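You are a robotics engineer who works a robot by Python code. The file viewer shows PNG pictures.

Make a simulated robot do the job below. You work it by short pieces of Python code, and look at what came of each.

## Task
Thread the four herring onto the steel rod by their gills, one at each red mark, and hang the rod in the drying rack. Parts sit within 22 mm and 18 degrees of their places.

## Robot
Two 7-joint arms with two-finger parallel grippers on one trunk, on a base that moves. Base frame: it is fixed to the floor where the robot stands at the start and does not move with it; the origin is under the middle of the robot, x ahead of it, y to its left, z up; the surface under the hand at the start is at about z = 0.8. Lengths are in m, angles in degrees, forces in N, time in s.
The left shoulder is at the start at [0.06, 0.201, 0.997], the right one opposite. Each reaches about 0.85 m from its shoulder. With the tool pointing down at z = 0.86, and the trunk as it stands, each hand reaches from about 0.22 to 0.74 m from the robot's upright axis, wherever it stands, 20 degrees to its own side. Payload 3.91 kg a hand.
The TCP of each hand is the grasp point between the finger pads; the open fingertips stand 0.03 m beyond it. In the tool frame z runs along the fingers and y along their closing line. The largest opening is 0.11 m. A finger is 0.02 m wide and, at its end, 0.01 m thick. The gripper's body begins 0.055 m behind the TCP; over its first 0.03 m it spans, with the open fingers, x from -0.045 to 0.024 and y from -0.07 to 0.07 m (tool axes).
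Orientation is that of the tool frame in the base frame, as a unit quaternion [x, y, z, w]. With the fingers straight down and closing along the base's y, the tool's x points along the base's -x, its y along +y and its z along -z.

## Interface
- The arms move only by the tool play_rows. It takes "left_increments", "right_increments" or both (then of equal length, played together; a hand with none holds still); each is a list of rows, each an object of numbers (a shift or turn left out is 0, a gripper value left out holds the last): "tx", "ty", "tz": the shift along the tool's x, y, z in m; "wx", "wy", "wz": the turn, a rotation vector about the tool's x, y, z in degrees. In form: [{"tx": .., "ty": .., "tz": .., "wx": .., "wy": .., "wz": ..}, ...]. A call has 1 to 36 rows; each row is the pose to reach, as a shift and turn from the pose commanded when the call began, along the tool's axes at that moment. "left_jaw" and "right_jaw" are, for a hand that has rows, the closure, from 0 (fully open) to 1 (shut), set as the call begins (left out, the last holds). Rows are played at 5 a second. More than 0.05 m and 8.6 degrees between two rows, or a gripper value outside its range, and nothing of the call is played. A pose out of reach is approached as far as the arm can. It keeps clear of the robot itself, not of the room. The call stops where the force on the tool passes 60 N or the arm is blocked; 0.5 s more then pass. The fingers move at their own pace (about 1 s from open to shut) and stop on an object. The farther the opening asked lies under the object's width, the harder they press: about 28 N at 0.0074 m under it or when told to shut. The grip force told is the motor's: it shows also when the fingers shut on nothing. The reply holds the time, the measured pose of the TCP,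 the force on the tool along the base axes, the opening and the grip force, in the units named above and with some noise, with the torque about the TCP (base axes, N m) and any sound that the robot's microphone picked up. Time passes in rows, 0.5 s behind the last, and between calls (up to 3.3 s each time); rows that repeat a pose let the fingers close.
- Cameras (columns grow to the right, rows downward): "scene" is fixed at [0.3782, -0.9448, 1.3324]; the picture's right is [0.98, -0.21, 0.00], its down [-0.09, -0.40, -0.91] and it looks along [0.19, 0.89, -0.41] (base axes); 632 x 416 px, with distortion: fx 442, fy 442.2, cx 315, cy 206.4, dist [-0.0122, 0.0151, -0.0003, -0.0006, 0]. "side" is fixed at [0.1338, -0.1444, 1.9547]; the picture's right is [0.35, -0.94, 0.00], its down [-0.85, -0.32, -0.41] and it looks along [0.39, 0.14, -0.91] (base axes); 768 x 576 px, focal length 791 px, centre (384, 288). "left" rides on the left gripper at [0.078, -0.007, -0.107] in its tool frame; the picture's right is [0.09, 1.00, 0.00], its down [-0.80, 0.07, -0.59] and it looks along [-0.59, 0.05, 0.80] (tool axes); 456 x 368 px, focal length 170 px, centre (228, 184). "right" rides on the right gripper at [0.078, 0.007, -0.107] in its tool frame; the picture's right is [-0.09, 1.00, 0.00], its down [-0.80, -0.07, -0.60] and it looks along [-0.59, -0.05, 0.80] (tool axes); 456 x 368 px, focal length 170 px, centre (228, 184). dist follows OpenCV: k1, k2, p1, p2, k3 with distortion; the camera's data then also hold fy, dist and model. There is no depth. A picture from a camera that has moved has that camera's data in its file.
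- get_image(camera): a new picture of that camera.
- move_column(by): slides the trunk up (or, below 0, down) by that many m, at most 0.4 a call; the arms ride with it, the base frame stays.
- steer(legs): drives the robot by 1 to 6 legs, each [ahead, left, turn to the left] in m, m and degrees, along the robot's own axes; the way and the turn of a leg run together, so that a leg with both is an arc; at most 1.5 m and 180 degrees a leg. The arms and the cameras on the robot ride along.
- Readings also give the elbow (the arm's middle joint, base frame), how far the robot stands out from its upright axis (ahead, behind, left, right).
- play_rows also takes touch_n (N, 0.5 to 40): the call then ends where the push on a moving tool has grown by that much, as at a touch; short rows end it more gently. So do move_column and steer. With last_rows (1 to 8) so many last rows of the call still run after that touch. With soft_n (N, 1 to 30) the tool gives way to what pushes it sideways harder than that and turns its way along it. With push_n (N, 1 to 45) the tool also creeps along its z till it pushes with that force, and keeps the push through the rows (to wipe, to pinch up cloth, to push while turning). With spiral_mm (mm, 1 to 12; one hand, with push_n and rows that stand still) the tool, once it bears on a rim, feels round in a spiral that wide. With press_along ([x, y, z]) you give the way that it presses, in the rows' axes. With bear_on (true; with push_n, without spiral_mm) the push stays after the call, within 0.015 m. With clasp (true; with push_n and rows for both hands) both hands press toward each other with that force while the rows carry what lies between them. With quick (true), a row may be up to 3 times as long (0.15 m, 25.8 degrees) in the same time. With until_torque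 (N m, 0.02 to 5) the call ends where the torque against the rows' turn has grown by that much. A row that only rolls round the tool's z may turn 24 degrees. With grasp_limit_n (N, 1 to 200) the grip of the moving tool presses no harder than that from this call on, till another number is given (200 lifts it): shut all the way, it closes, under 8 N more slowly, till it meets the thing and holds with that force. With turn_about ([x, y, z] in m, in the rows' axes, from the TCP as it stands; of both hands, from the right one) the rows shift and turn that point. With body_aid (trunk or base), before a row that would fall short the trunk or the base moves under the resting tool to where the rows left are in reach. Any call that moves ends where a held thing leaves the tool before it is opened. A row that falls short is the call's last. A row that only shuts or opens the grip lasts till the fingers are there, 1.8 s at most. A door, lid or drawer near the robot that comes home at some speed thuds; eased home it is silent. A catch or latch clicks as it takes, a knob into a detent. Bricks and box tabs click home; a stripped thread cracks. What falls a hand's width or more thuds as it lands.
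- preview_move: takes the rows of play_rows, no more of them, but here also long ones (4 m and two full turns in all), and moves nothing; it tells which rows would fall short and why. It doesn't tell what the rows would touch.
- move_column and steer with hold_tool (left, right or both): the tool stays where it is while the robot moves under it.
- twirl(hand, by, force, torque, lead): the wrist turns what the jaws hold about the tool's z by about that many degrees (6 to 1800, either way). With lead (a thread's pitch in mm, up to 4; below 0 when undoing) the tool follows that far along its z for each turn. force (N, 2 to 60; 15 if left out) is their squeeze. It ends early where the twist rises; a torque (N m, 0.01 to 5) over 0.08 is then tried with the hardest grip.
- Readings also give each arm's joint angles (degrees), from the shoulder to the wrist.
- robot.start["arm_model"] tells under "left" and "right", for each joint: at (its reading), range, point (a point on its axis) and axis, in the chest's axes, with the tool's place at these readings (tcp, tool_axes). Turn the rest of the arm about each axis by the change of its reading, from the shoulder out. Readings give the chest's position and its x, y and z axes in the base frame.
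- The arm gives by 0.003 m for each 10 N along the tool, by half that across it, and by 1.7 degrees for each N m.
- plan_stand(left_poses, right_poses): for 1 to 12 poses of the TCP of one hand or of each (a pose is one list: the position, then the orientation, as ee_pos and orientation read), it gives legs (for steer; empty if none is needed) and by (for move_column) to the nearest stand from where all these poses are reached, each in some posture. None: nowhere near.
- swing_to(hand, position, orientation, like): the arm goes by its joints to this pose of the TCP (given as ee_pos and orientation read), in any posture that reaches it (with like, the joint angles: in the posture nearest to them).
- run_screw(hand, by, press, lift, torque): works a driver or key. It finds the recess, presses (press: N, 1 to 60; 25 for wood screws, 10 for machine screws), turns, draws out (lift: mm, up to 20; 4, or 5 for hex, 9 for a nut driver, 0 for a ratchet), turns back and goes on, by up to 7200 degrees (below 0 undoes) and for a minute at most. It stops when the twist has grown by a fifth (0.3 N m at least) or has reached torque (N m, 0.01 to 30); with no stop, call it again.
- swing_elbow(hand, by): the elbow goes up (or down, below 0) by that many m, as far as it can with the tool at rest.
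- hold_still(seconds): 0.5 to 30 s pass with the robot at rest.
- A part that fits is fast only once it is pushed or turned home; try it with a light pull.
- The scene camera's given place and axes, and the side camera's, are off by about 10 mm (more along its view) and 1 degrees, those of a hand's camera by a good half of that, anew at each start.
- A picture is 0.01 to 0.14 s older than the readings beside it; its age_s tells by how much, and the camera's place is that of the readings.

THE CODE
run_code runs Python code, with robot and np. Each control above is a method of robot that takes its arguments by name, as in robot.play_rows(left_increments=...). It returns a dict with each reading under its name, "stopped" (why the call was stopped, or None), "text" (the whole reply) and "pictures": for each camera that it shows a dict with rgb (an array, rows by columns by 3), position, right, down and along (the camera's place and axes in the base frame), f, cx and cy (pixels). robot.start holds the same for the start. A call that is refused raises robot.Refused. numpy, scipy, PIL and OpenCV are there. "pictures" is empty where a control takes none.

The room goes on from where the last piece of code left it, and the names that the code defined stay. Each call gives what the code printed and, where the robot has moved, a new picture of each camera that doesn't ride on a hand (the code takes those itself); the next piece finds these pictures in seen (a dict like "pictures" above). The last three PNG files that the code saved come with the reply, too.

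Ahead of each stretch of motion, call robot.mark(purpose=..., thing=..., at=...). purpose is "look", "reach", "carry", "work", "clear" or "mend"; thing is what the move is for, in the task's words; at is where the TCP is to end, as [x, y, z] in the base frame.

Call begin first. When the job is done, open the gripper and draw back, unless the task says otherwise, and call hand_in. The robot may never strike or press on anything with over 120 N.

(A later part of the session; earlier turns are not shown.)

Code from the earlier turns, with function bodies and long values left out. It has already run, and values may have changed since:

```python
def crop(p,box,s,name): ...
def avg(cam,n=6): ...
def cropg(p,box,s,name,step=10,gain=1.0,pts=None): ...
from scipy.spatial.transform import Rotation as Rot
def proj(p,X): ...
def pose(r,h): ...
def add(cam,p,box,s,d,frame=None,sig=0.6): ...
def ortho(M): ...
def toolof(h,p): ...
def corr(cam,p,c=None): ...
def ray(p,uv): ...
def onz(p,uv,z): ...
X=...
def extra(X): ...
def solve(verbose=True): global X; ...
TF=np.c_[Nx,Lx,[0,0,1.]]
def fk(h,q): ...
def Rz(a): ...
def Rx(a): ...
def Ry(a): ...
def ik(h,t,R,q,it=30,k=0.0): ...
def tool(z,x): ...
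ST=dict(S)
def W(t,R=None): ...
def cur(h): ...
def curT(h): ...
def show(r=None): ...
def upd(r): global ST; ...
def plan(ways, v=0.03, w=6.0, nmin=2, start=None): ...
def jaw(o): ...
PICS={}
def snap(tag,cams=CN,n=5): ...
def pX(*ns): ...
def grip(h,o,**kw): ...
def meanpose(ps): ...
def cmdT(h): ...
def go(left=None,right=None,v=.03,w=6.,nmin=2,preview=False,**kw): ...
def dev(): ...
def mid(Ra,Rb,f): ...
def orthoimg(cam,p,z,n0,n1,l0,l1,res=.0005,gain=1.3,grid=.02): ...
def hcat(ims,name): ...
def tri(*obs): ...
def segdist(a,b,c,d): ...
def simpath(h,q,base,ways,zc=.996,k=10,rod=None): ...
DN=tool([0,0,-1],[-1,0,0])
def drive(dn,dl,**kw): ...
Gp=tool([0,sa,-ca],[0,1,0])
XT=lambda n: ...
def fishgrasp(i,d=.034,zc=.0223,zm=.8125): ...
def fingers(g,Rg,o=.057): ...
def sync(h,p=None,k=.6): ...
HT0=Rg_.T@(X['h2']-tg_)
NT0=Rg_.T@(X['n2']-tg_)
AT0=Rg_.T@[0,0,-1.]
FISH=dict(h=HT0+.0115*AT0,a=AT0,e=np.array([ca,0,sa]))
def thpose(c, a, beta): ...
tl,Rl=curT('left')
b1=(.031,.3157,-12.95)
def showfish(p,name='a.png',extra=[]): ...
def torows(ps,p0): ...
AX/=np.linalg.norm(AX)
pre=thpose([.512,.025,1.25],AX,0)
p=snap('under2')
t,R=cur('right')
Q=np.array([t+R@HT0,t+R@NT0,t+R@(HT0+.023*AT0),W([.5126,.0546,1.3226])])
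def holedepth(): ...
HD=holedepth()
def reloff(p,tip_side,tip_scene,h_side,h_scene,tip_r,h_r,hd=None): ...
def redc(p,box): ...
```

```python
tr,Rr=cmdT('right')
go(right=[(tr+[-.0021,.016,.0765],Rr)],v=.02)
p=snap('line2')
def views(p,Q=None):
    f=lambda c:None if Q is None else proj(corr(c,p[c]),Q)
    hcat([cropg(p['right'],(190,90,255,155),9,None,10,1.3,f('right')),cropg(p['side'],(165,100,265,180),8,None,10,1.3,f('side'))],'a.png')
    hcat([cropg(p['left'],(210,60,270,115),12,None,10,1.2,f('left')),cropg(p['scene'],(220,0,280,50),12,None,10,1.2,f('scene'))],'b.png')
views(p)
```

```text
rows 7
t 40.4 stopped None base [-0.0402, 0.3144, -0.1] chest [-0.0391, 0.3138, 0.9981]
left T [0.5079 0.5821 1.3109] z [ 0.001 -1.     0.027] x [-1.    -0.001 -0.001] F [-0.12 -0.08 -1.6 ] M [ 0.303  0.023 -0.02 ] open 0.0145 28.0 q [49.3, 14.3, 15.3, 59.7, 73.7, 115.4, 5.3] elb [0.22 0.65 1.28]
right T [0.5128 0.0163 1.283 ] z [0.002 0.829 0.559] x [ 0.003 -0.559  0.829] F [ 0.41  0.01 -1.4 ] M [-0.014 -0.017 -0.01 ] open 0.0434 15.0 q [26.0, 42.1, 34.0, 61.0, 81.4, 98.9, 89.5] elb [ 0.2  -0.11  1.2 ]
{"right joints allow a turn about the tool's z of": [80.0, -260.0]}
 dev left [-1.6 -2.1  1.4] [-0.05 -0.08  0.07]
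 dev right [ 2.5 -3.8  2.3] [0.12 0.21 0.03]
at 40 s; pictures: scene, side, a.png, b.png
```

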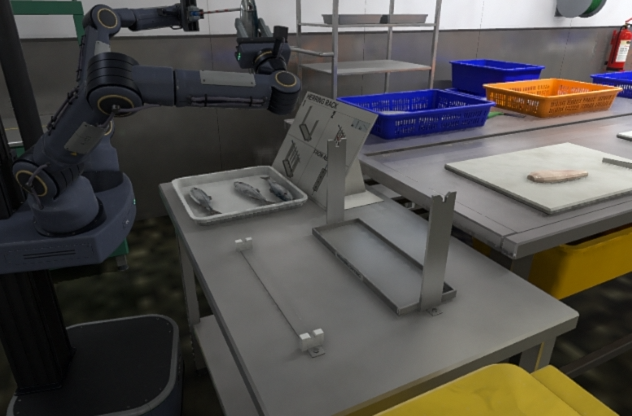

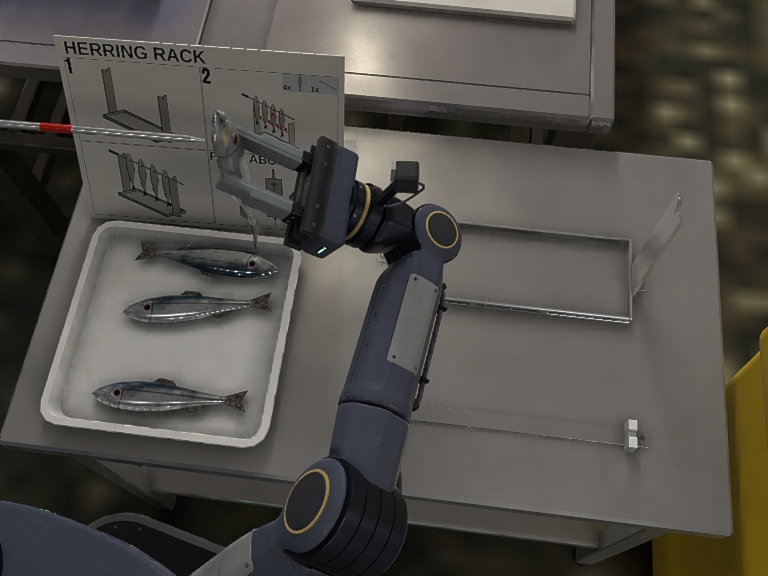

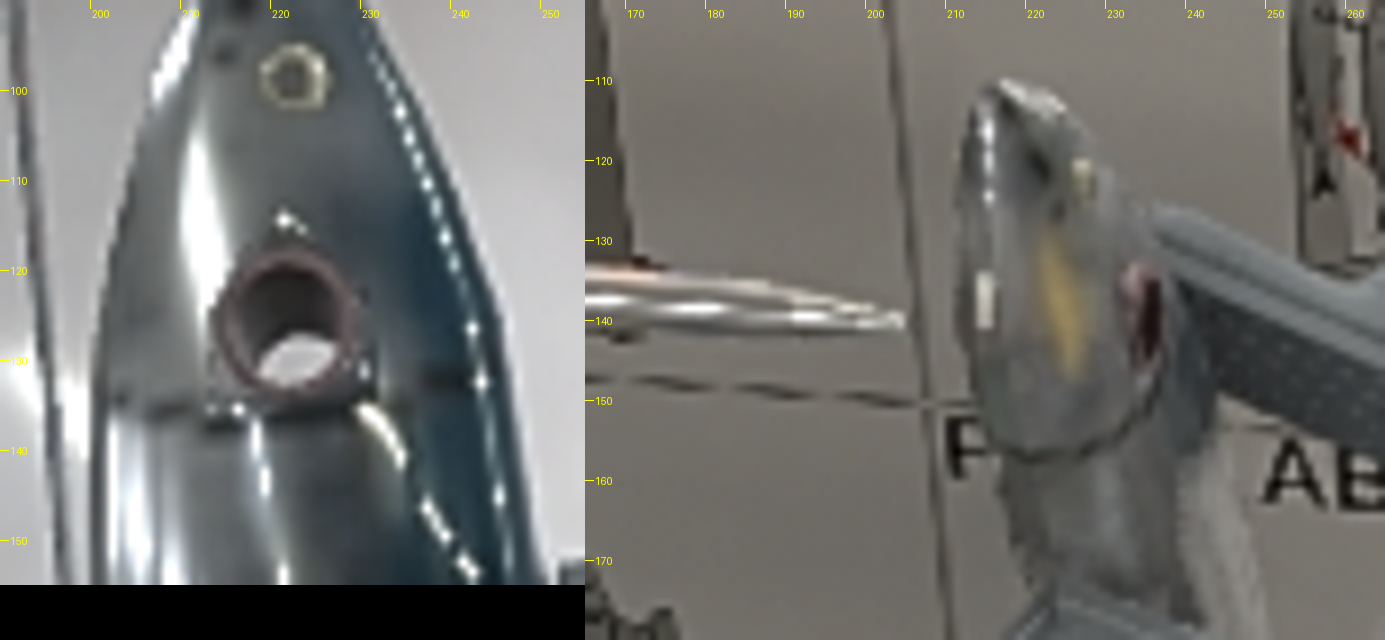

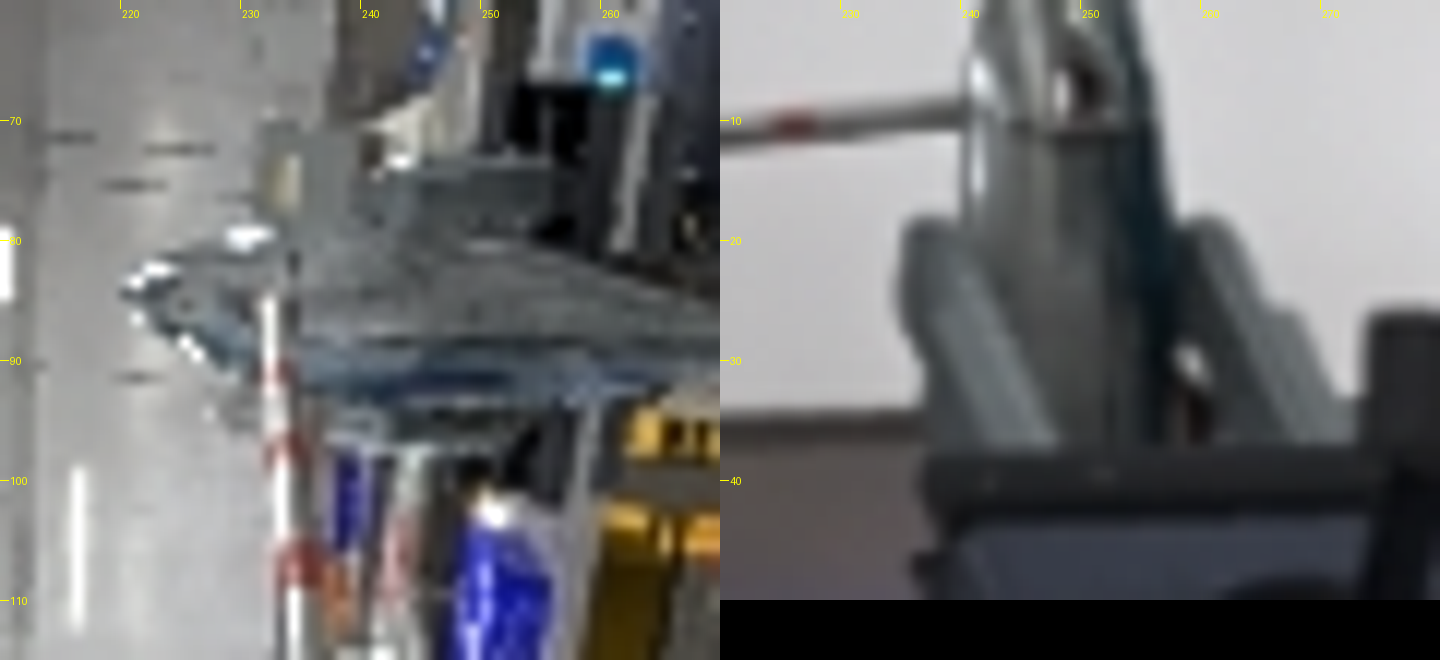

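```python
TIP=np.array([.5123,.053,1.3232]); AX=np.array([-.007,1,-.023]);AX/=np.linalg.norm(AX)
hh,e=tri(('side',p['side'],(235.4,140.0)),('scene',p['scene'],(249.9,7.0))); d=TIP-hh; lat=d-AX*(d@AX); print(hh,e,d*1000,lat*1000)
tr,Rr=cmdT('right')
robot.mark(purpose='work',thing='herring onto the steel rod',at=list(W(tr+AX*.43)))
go(right=[(tr+lat+AX*.003,Rr),(tr+lat+AX*.05,Rr)],v=.005,touch_n=3)
p=snap('in2'); views(p)
```

```text
[0.5144 0.0237 1.3262] [np.float64(0.4), np.float64(0.4)] [-2.1237 29.3481 -3.0182] [-1.9178 -0.0673 -2.3417]
rows 14
t 43.6 stopped None base [-0.0402, 0.3144, -0.1] chest [-0.0391, 0.3139, 0.9981]
left T [0.5078 0.5823 1.3109] z [ 0.001 -1.     0.027] x [-1.    -0.001 -0.001] F [-0.84 -0.53 -1.5 ] M [ 0.274 -0.011 -0.01 ] open 0.0145 28.0 q [49.3, 14.3, 15.3, 59.7, 73.7, 115.4, 5.3] elb [0.22 0.65 1.28]
right T [0.5087 0.0658 1.2783] z [0.002 0.829 0.559] x [ 0.003 -0.559  0.829] F [-0.3  -0.86 -0.1 ] M [-0.011 -0.049 -0.01 ] open 0.0434 15.6 q [23.7, 39.7, 34.9, 69.4, 81.9, 94.4, 82.7] elb [ 0.2  -0.1   1.21]
{"right joints allow a turn about the tool's z of": [90.0, -250.0]}
 dev left [-1.7 -2.   1.4] [-0.05 -0.08  0.07]
 dev right [ 0.7 -4.2  1.1] [0.12 0.21 0.03]
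at 44 s; pictures: scene, side, a.png, b.png
```

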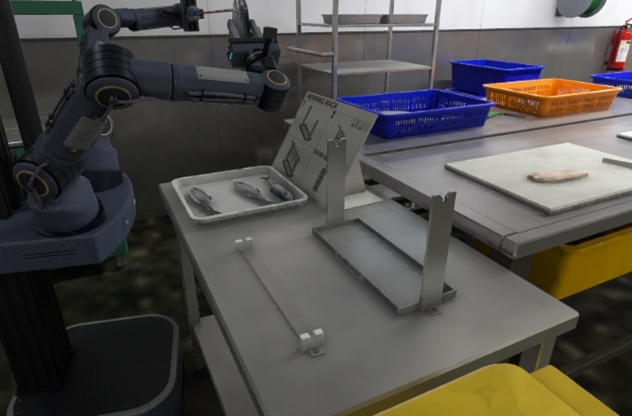

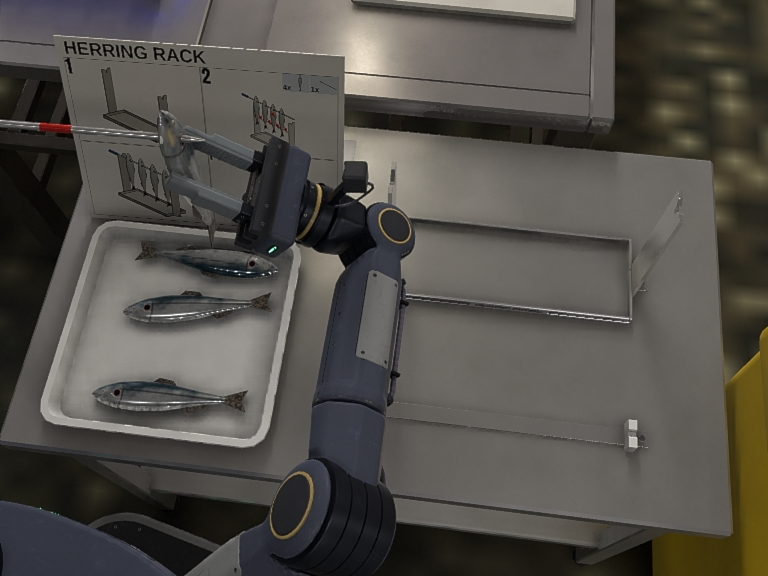

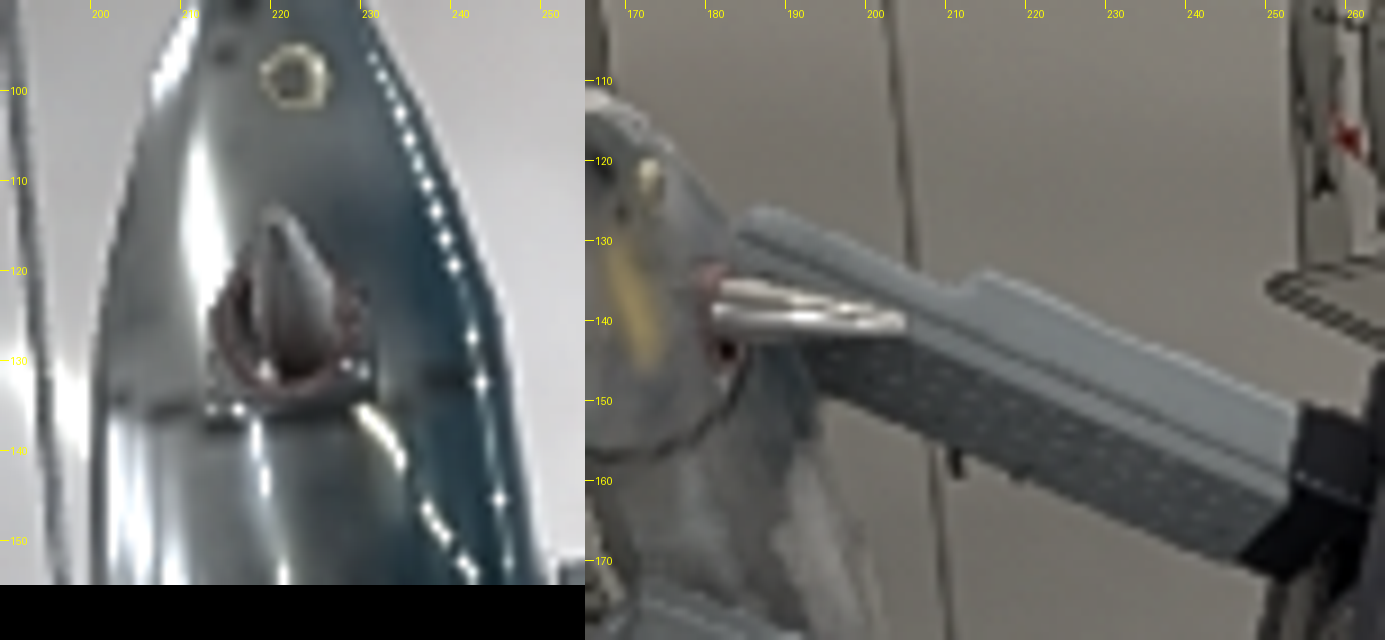

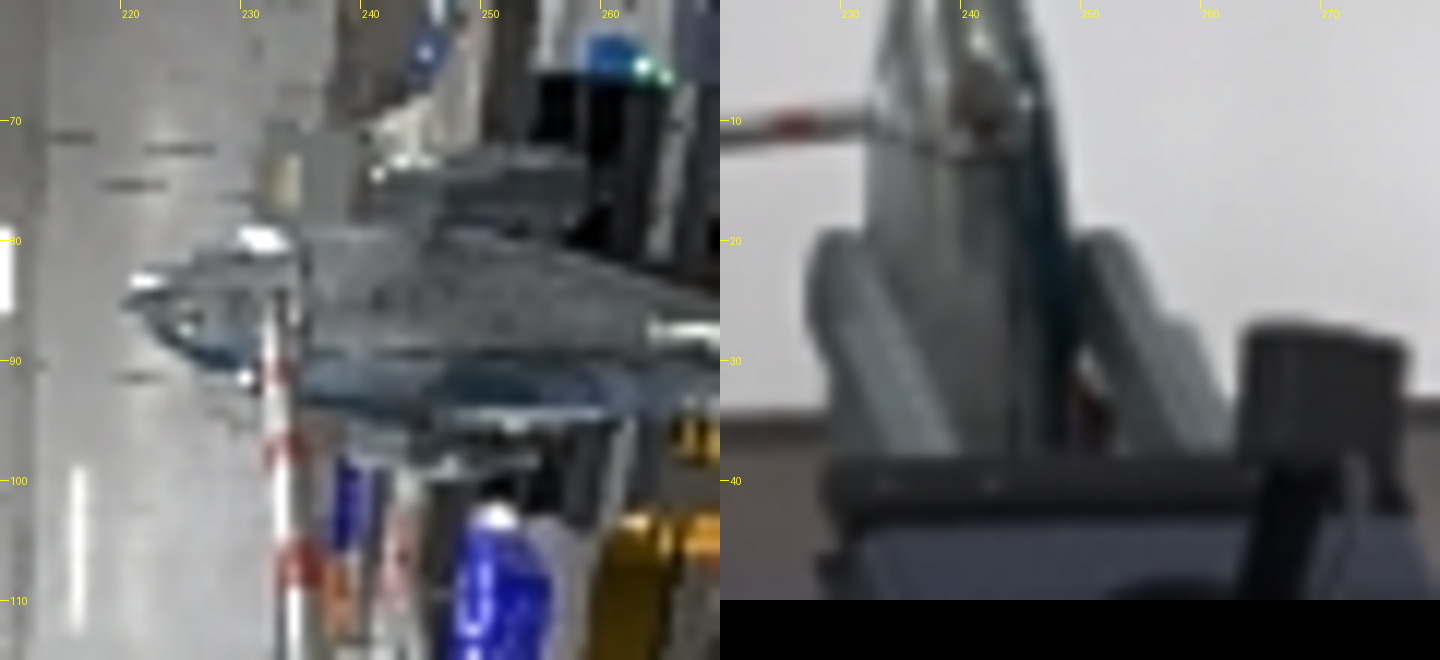

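```python
tr,Rr=cmdT('right')
end=tr+AX*.383+[.001,0,.0005]
go(right=[(end,Rr)],v=.015,preview=True)
go(right=[(tr+AX*.23+[.001,0,.0005],Rr)],v=.014)
p=snap('slide2')
hcat([cropg(p['right'],(170,0,280,170),5,None,10,1.3),cropg(p['left'],(190,50,330,160),7,None,10,1.2)],'a.png')
```

```text
rows 29
every row is in reach
rows 20
t 48.8 stopped None base [-0.0402, 0.3144, -0.1] chest [-0.0387, 0.315, 0.9973]
left T [0.5085 0.5828 1.3126] z [ 0.001 -1.     0.03 ] x [-1.    -0.001 -0.001] F [ 0.4 -0.5 -1. ] M [ 0.277 -0.002  0.06 ] open 0.0145 28.1 q [49.3, 14.3, 15.3, 59.7, 73.7, 115.4, 5.3] elb [0.22 0.65 1.28]
right T [0.5076 0.2967 1.2749] z [0.002 0.829 0.559] x [ 0.003 -0.559  0.829] F [-0.07 -0.29 -1.  ] M [-0.005  0.022 -0.02 ] open 0.0434 15.4 q [3.3, 43.6, 39.5, 82.1, 88.3, 70.7, 60.8] elb [ 0.25 -0.04  1.22]
{"right joints allow a turn about the tool's z of": [110.0, -230.0]}
 dev left [-1.  -1.4  3.1] [-0.21 -0.06  0.07]
 dev right [ 0.2 -3.3  2.4] [0.12 0.21 0.03]
at 49 s; pictures: scene, side, a.png
```

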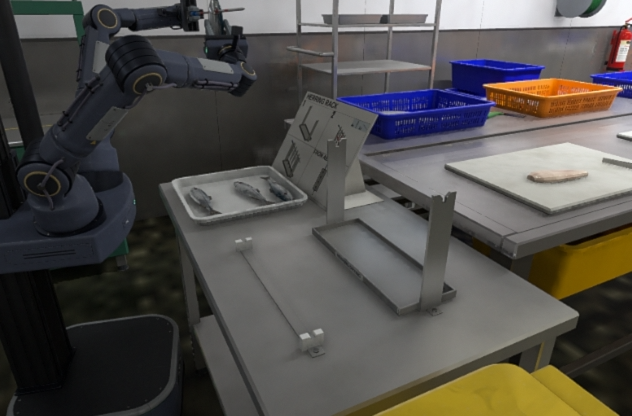

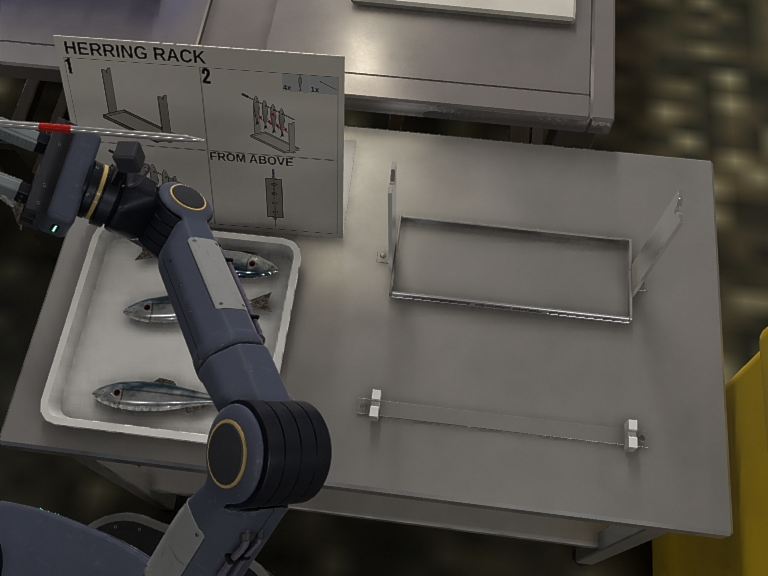

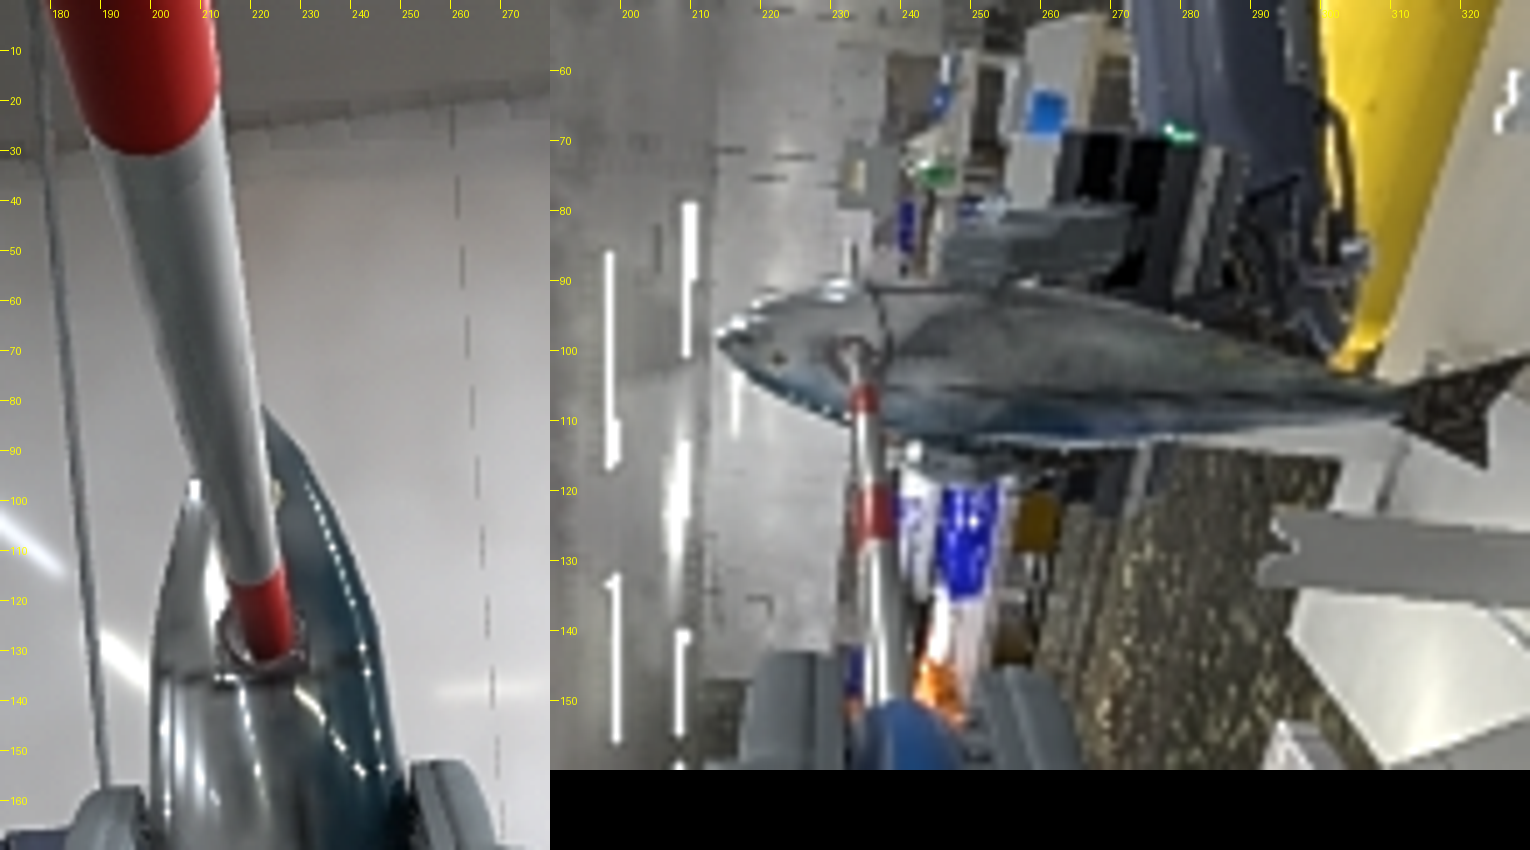

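```python
go(right=[(end+[0,0,-.0015],Rr)],v=.016)
p=snap('m1')
def rodviews(p,name='a.png'): hcat([cropg(p['right'],(170,0,280,170),5,None,10,1.3),cropg(p['left'],(190,50,390,190),5,None,10,1.2)],name)
rodviews(p)
t,R=cur('right'); tl,Rl=cur('left'); print('hole in left tool',Rl.T@(t+R@FISH['h']-tl))
```

```text
rows 13
t 51.7 stopped None base [-0.0402, 0.3144, -0.1] chest [-0.0387, 0.3155, 0.9969]
left T [0.5086 0.5829 1.3126] z [ 0.001 -1.     0.03 ] x [-1.    -0.001 -0.001] F [-0.64  0.35 -1.1 ] M [0.247 0.005 0.01 ] open 0.0145 27.9 q [49.2, 14.2, 15.3, 59.7, 73.7, 115.3, 5.3] elb [0.23 0.65 1.28]
right T [0.5081 0.4503 1.272 ] z [0.002 0.829 0.559] x [ 0.003 -0.559  0.829] F [-0.84  0.81 -1.5 ] M [-0.023  0.036  0.01 ] open 0.0434 15.7 q [-14.9, 54.6, 40.1, 74.4, 93.9, 57.9, 49.9] elb [0.31 0.04 1.2 ]
{"right joints allow a turn about the tool's z of": [120.0, -220.0]}
 dev left [-0.9 -1.3  3.1] [-0.21 -0.06  0.07]
 dev right [ 1.8 -2.6  4.6] [0.12 0.21 0.03]
hole in left tool [ 0.0008 -0.0019  0.1119]
at 52 s; pictures: scene, side, a.png
```

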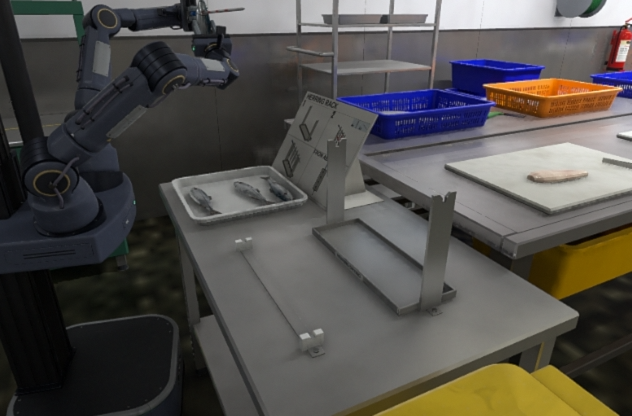

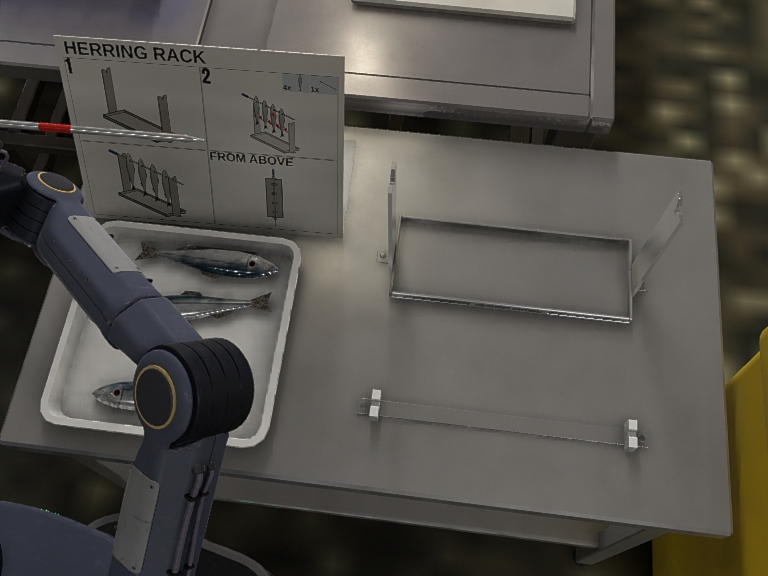

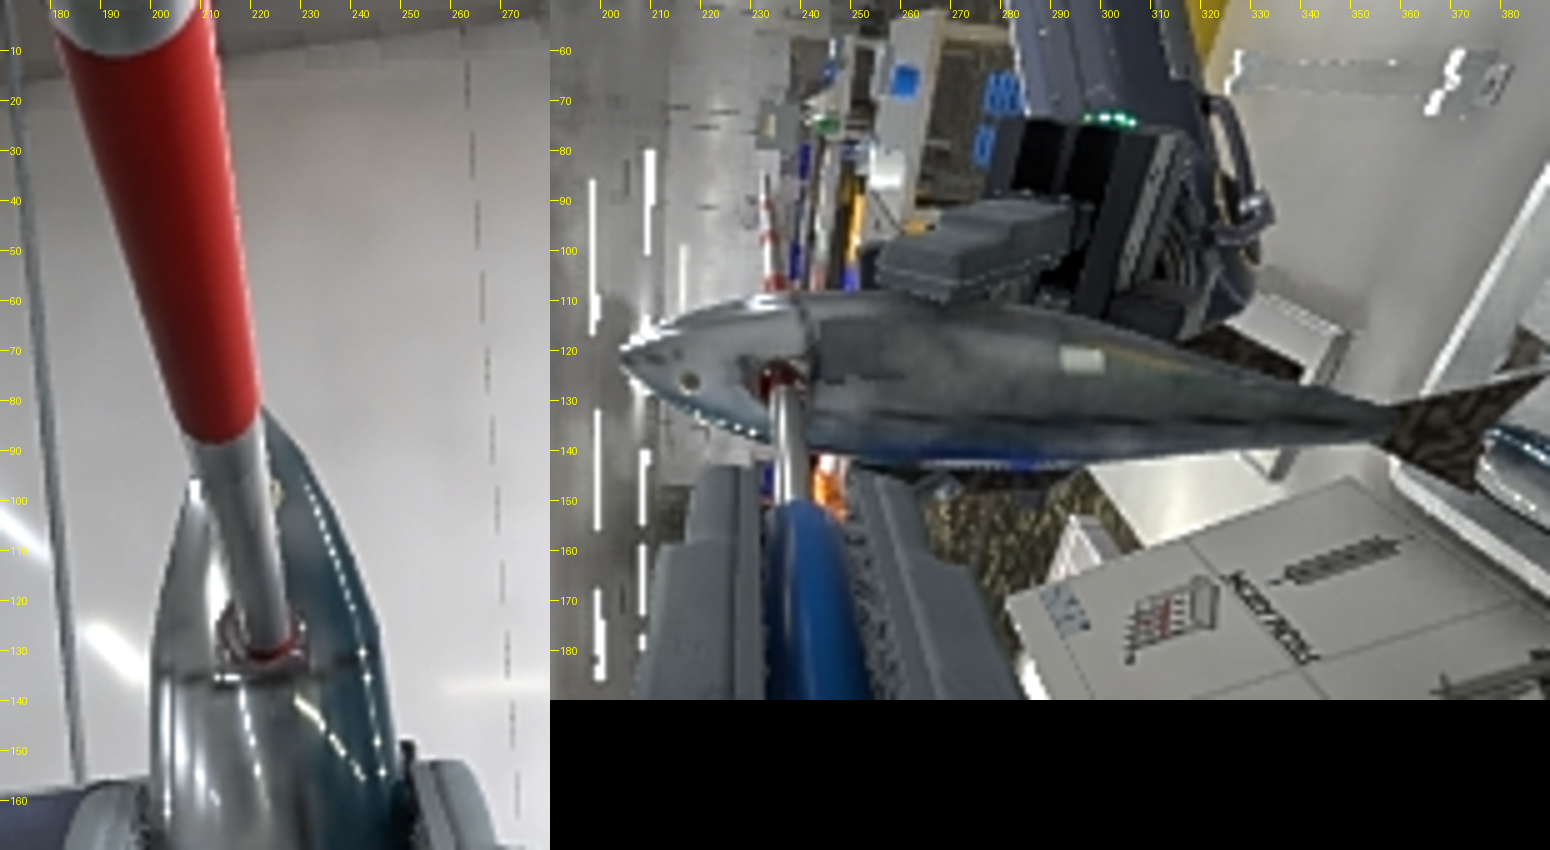

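```python
sync('right',p,.7); tr,Rr=cmdT('right')
ways=[(tr+[0,-.05,-.03],Rr),([.505,.33,1.13],Rx(55)@Gp)]
robot.mark(purpose='clear',thing='herring',at=list(W(ways[-1][0])))
grip('right',.058)
go(right=ways,w=8.2)
p=snap('rel1'); rodviews(p)
cropg(p['right'],(100,0,356,230),3,'b.png',20,1.2)
g,Rg,e=fishgrasp(4,zm=.8143); print(g,e)
g4=g+[-.0075,0,0]
ways=[([.5,.26,1.01],Rx(-5)@Gp),([.54,.2,.93],DN),(g4+[-.003,0,.045],Rg)]
simpath('right',ST['right_joint angles'],b1,[(str(i),*w) for i,w in enumerate(ways)],rod=(np.array([.508,.58,1.31]),TIP),k=0)
go(right=ways,w=8.2,preview=True)
```

```text
t 52.5 stopped None base [-0.0402, 0.3145, -0.1] chest [-0.0387, 0.3154, 0.9969]
left T [0.5086 0.583  1.3122] z [ 0.001 -1.     0.024] x [-1.    -0.001 -0.002] F [-0.27  0.16 -3.  ] M [0.432 0.004 0.04 ] open 0.0145 27.8 q [49.2, 14.2, 15.3, 59.6, 73.5, 115.4, 5.4] elb [0.23 0.65 1.28]
right T [0.5079 0.4498 1.2723] z [0.002 0.828 0.561] x [ 0.006 -0.561  0.828] F [-0.5 -0.4  0.5] M [ 0.015 -0.024  0.01 ] open 0.0583 0.0 q [-14.8, 54.5, 40.1, 74.5, 94.0, 57.9, 50.0] elb [0.3  0.04 1.21]
{'left_mean force': [-0.21, -0.06, -2.18], 'right_mean force': [0.15, -0.1, -0.77], "right joints allow a turn about the tool's z of": [120.0, -220.0]}
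rows 10
t 54.9 stopped None base [-0.0402, 0.3144, -0.1] chest [-0.0388, 0.3151, 0.9969]
left T [0.5086 0.5829 1.3123] z [ 0.001 -1.     0.025] x [-1.    -0.001 -0.004] F [ 0.35 -0.7  -3.6 ] M [0.381 0.005 0.   ] open 0.0145 28.2 q [49.2, 14.3, 15.3, 59.5, 73.5, 115.4, 5.4] elb [0.22 0.65 1.28]
right T [0.5054 0.327  1.1323] z [0.001 1.    0.005] x [ 0.    -0.005  1.   ] F [ 0.43 -0.82 -0.3 ] M [-0.019  0.004  0.02 ] open 0.0583 0.1 q [-4.2, 41.1, 23.6, 85.3, 64.5, 64.2, 66.8] elb [ 0.24 -0.02  1.24]
{"right joints allow a turn about the tool's z of": [110.0, -320.0]}
 dev left [-0.8 -1.3  2.8] [ 0.1  -0.26  0.07]
 dev right [ 0.4 -3.   2.3] [ 0.29  0.02 -0.04]
[0.6236 0.1615 0.8326] [-0.0266 -0.9996  0.    ]
right 0        turn 60 err 0.000/0.000 cl 0.13 [-27.  37.  -2.  80.  14.  65.  98.] elbow [0.22 0.06 1.28] wrist [0.5  0.16 1.19]
right 1        turn 94 err 0.000/0.000 cl 0.13 [-25.  49.   5.  72. -23.  70.  25.] elbow [0.27 0.08 1.24] wrist [0.54 0.2  1.14]
right 2        turn 94 err 0.000/0.000 cl 0.16 [-28.  74.   4.  45. -53.  91. -58.] elbow [0.35 0.15 1.14] wrist [0.62 0.28 1.05]
rows 34
every row is in reach
at 55 s; pictures: scene, side, a.png, b.png
```

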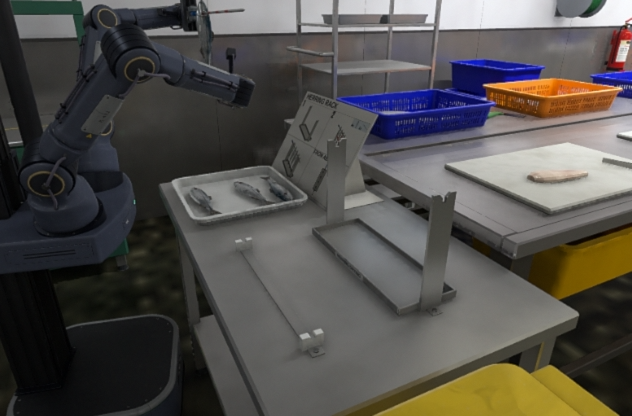

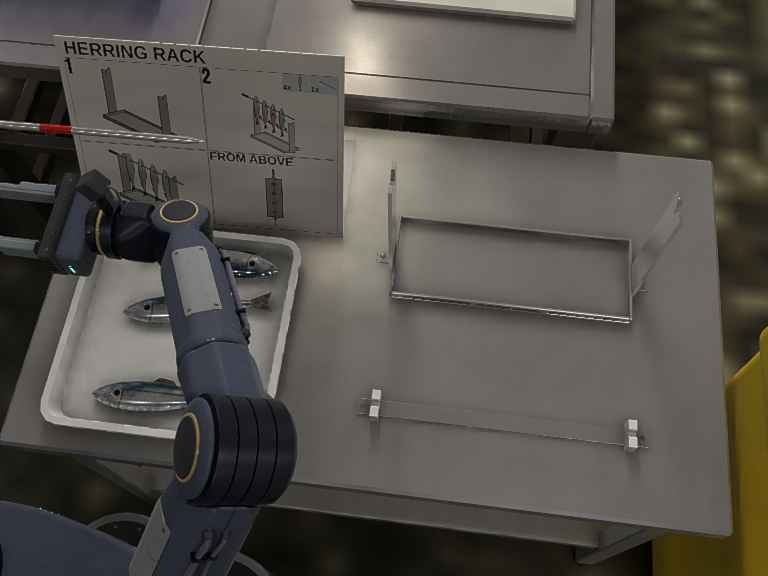

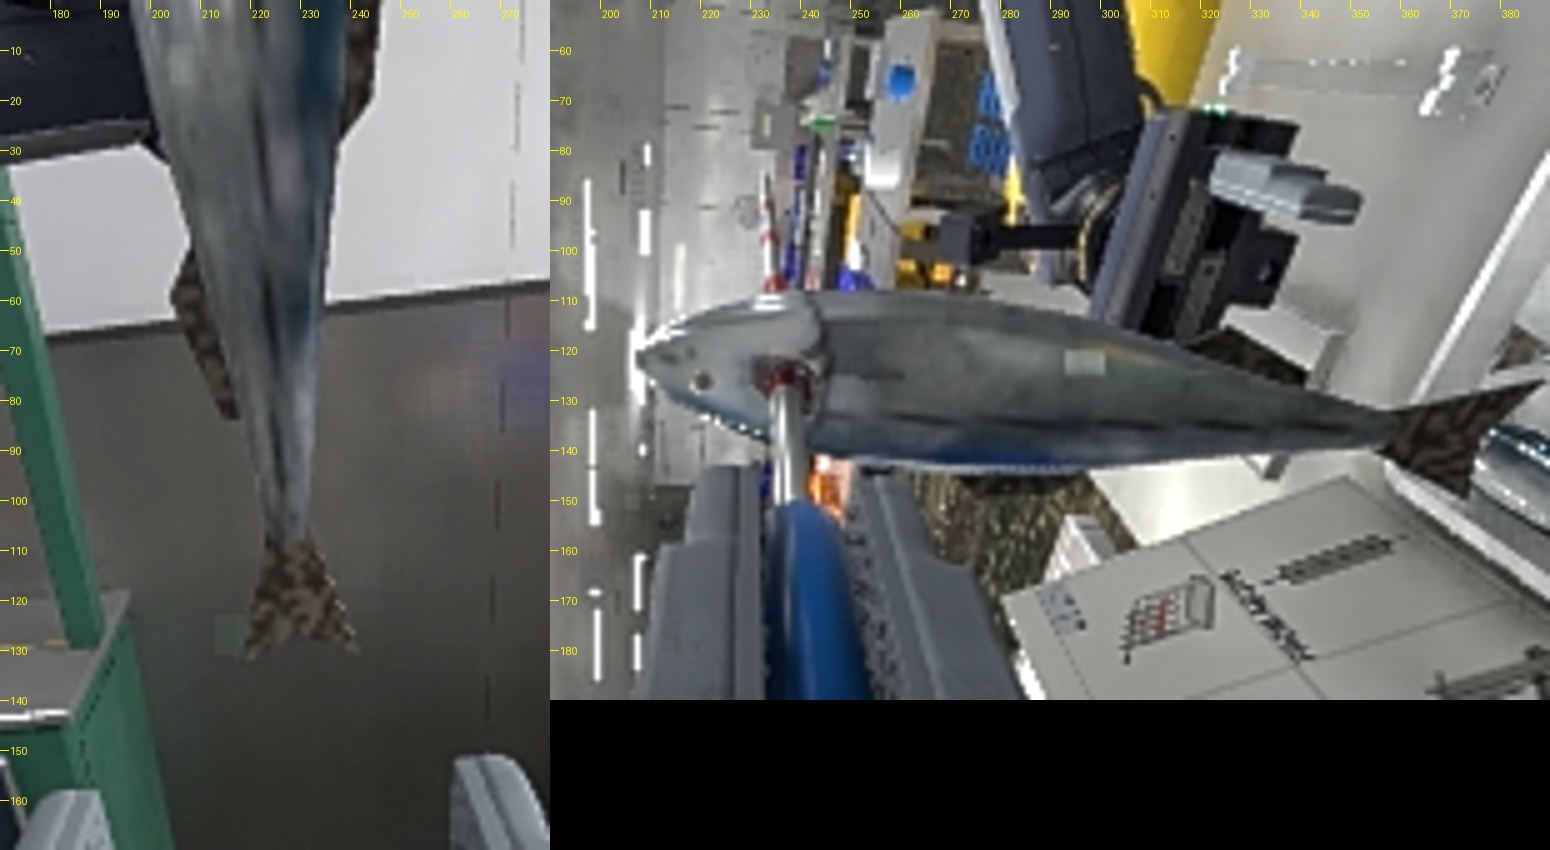

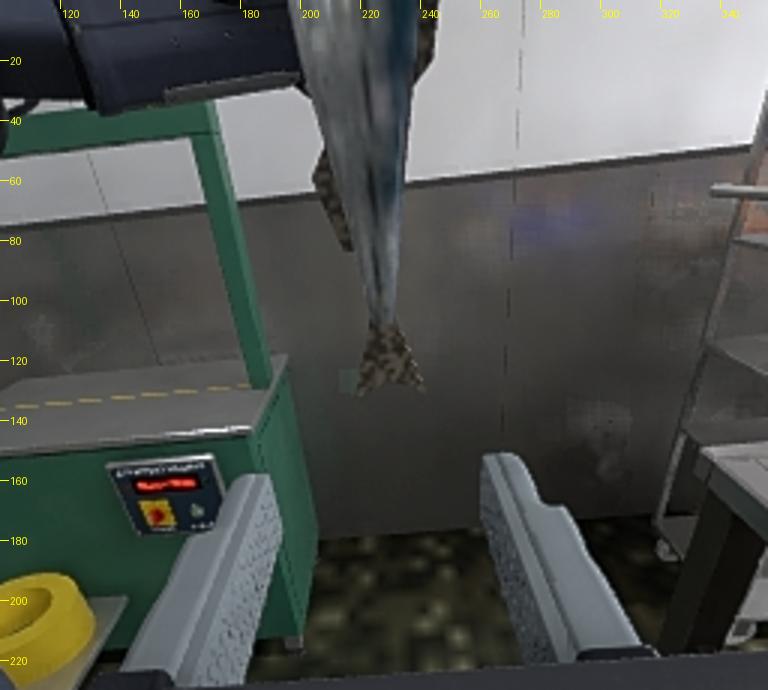

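```python
robot.mark(purpose='reach',thing='herring',at=list(W(g4)))
go(right=ways,w=8.2)
p=snap('pre4',['right','side','scene'])
cropg(p['right'],(130,40,330,240),5,'a.png',20,1.4,proj(corr('right',p['right']),np.vstack([fingers(g4,Rg,.058),X['h4'],X['n4']])))
hcat([orthoimg('right',p['right'],z,.56,.70,.06,.20,res=.0003,grid=.01) for z in(.801,.814,.826)],'b.png')
```

```text
rows 34
t 62.2 stopped None base [-0.0402, 0.3144, -0.1] chest [-0.0374, 0.3151, 0.9974]
left T [0.5086 0.583  1.3124] z [ 0.001 -1.     0.025] x [-1.    -0.001 -0.004] F [ 0.75  0.14 -3.4 ] M [ 0.423 -0.035  0.02 ] open 0.0145 27.6 q [49.2, 14.2, 15.3, 59.6, 73.5, 115.4, 5.4] elb [0.22 0.65 1.28]
right T [0.6152 0.1597 0.8788] z [-0.012 -0.571 -0.821] x [-0.026 -0.82   0.571] F [-0.17 -1.19  0.5 ] M [0.022 0.005 0.01 ] open 0.0583 0.0 q [-28.5, 73.0, 2.8, 46.2, -51.9, 89.4, -58.1] elb [0.35 0.15 1.14]
{"right joints allow a turn about the tool's z of": [250.0, -110.0]}
 dev left [-0.9 -1.2  2.9] [ 0.1  -0.26  0.07]
 dev right [ 2.1 -1.8  1.2] [ 0.15 -0.31 -0.08]
at 62 s; pictures: scene, side, a.png, b.png
```

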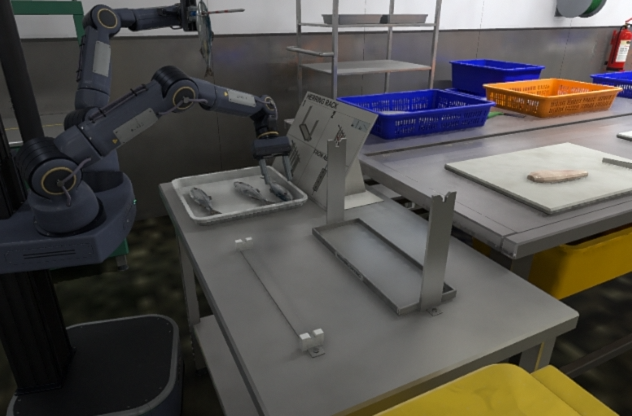

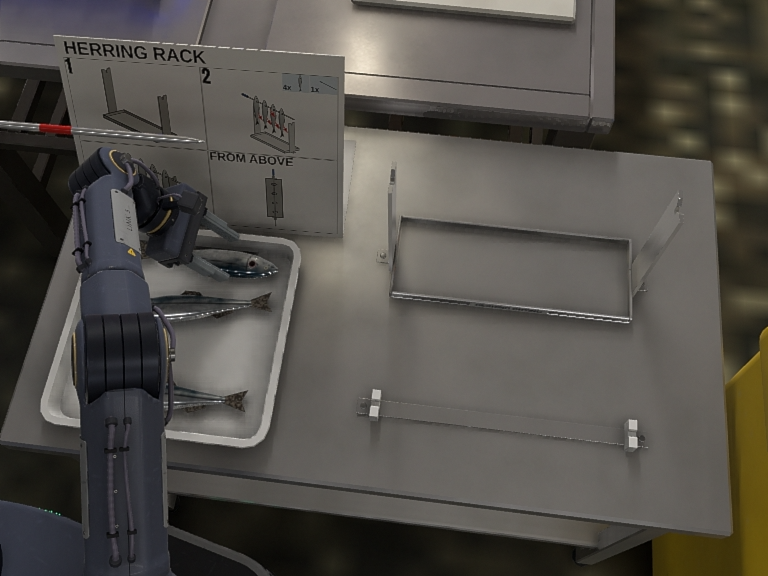

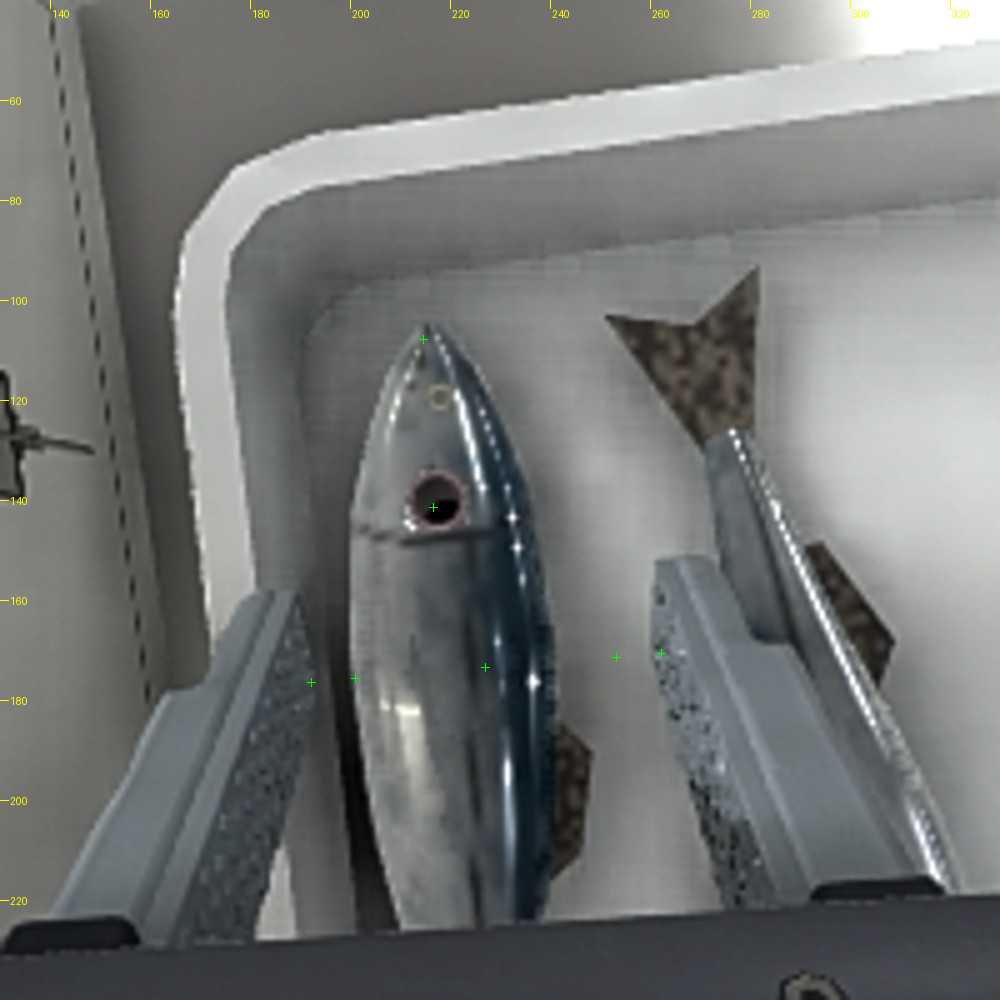

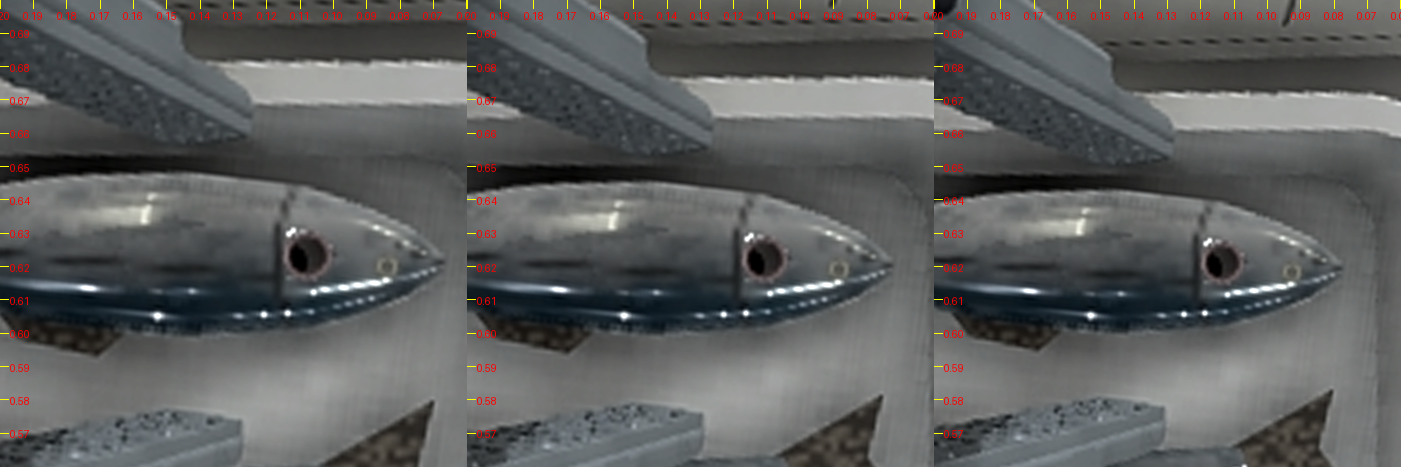

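```python
print(TF.T@toolof('right',p['right'])[0])
sync('right',p,.85)
go(right=[([.617,.1605,.858],Rg),([.6168,.1605,.843],Rg),([.612,.1605,.8335],Rg)],v=.006,touch_n=3)
p=snap('at4',['right','side'])
cropg(p['right'],(130,40,330,240),5,'a.png',20,1.4)
```

```text
[0.6145 0.1592 0.8792]
rows 11
t 65.3 stopped stopped in row 11 (right hand): the force on the tool changed by as much as was asked; the commanded pose now lies on the row's line, as far along as the tool got base [-0.0402, 0.3144, -0.1] chest [-0.0374, 0.3151, 0.9973]
left T [0.5066 0.5829 1.3099] z [ 0.001 -1.     0.025] x [-1.    -0.001 -0.004] F [-0.34 -0.13 -2.4 ] M [0.378 0.037 0.   ] open 0.0145 28.0 q [49.2, 14.1, 15.3, 59.9, 73.5, 115.3, 5.1] elb [0.22 0.65 1.29]
right T [0.6119 0.1612 0.8345] z [-0.016 -0.571 -0.821] x [-0.022 -0.821  0.571] F [-0.34 -0.13 -1.3 ] M [0.026 0.025 0.03 ] open 0.0583 0.2 q [-27.5, 76.6, 2.1, 47.1, -52.0, 85.9, -55.6] elb [0.35 0.15 1.12]
{"right joints allow a turn about the tool's z of": [240.0, -120.0], 'stopped in row 11 (right hand)': "the force on the tool changed by as much as was asked; the commanded pose now lies on the row's line, as far along as the tool got"}
 dev left [-2.9 -1.3  0.4] [ 0.1  -0.26  0.07]
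 dev right [0. 0. 0.] [0. 0. 0.]
at 65 s; pictures: scene, side, a.png
```

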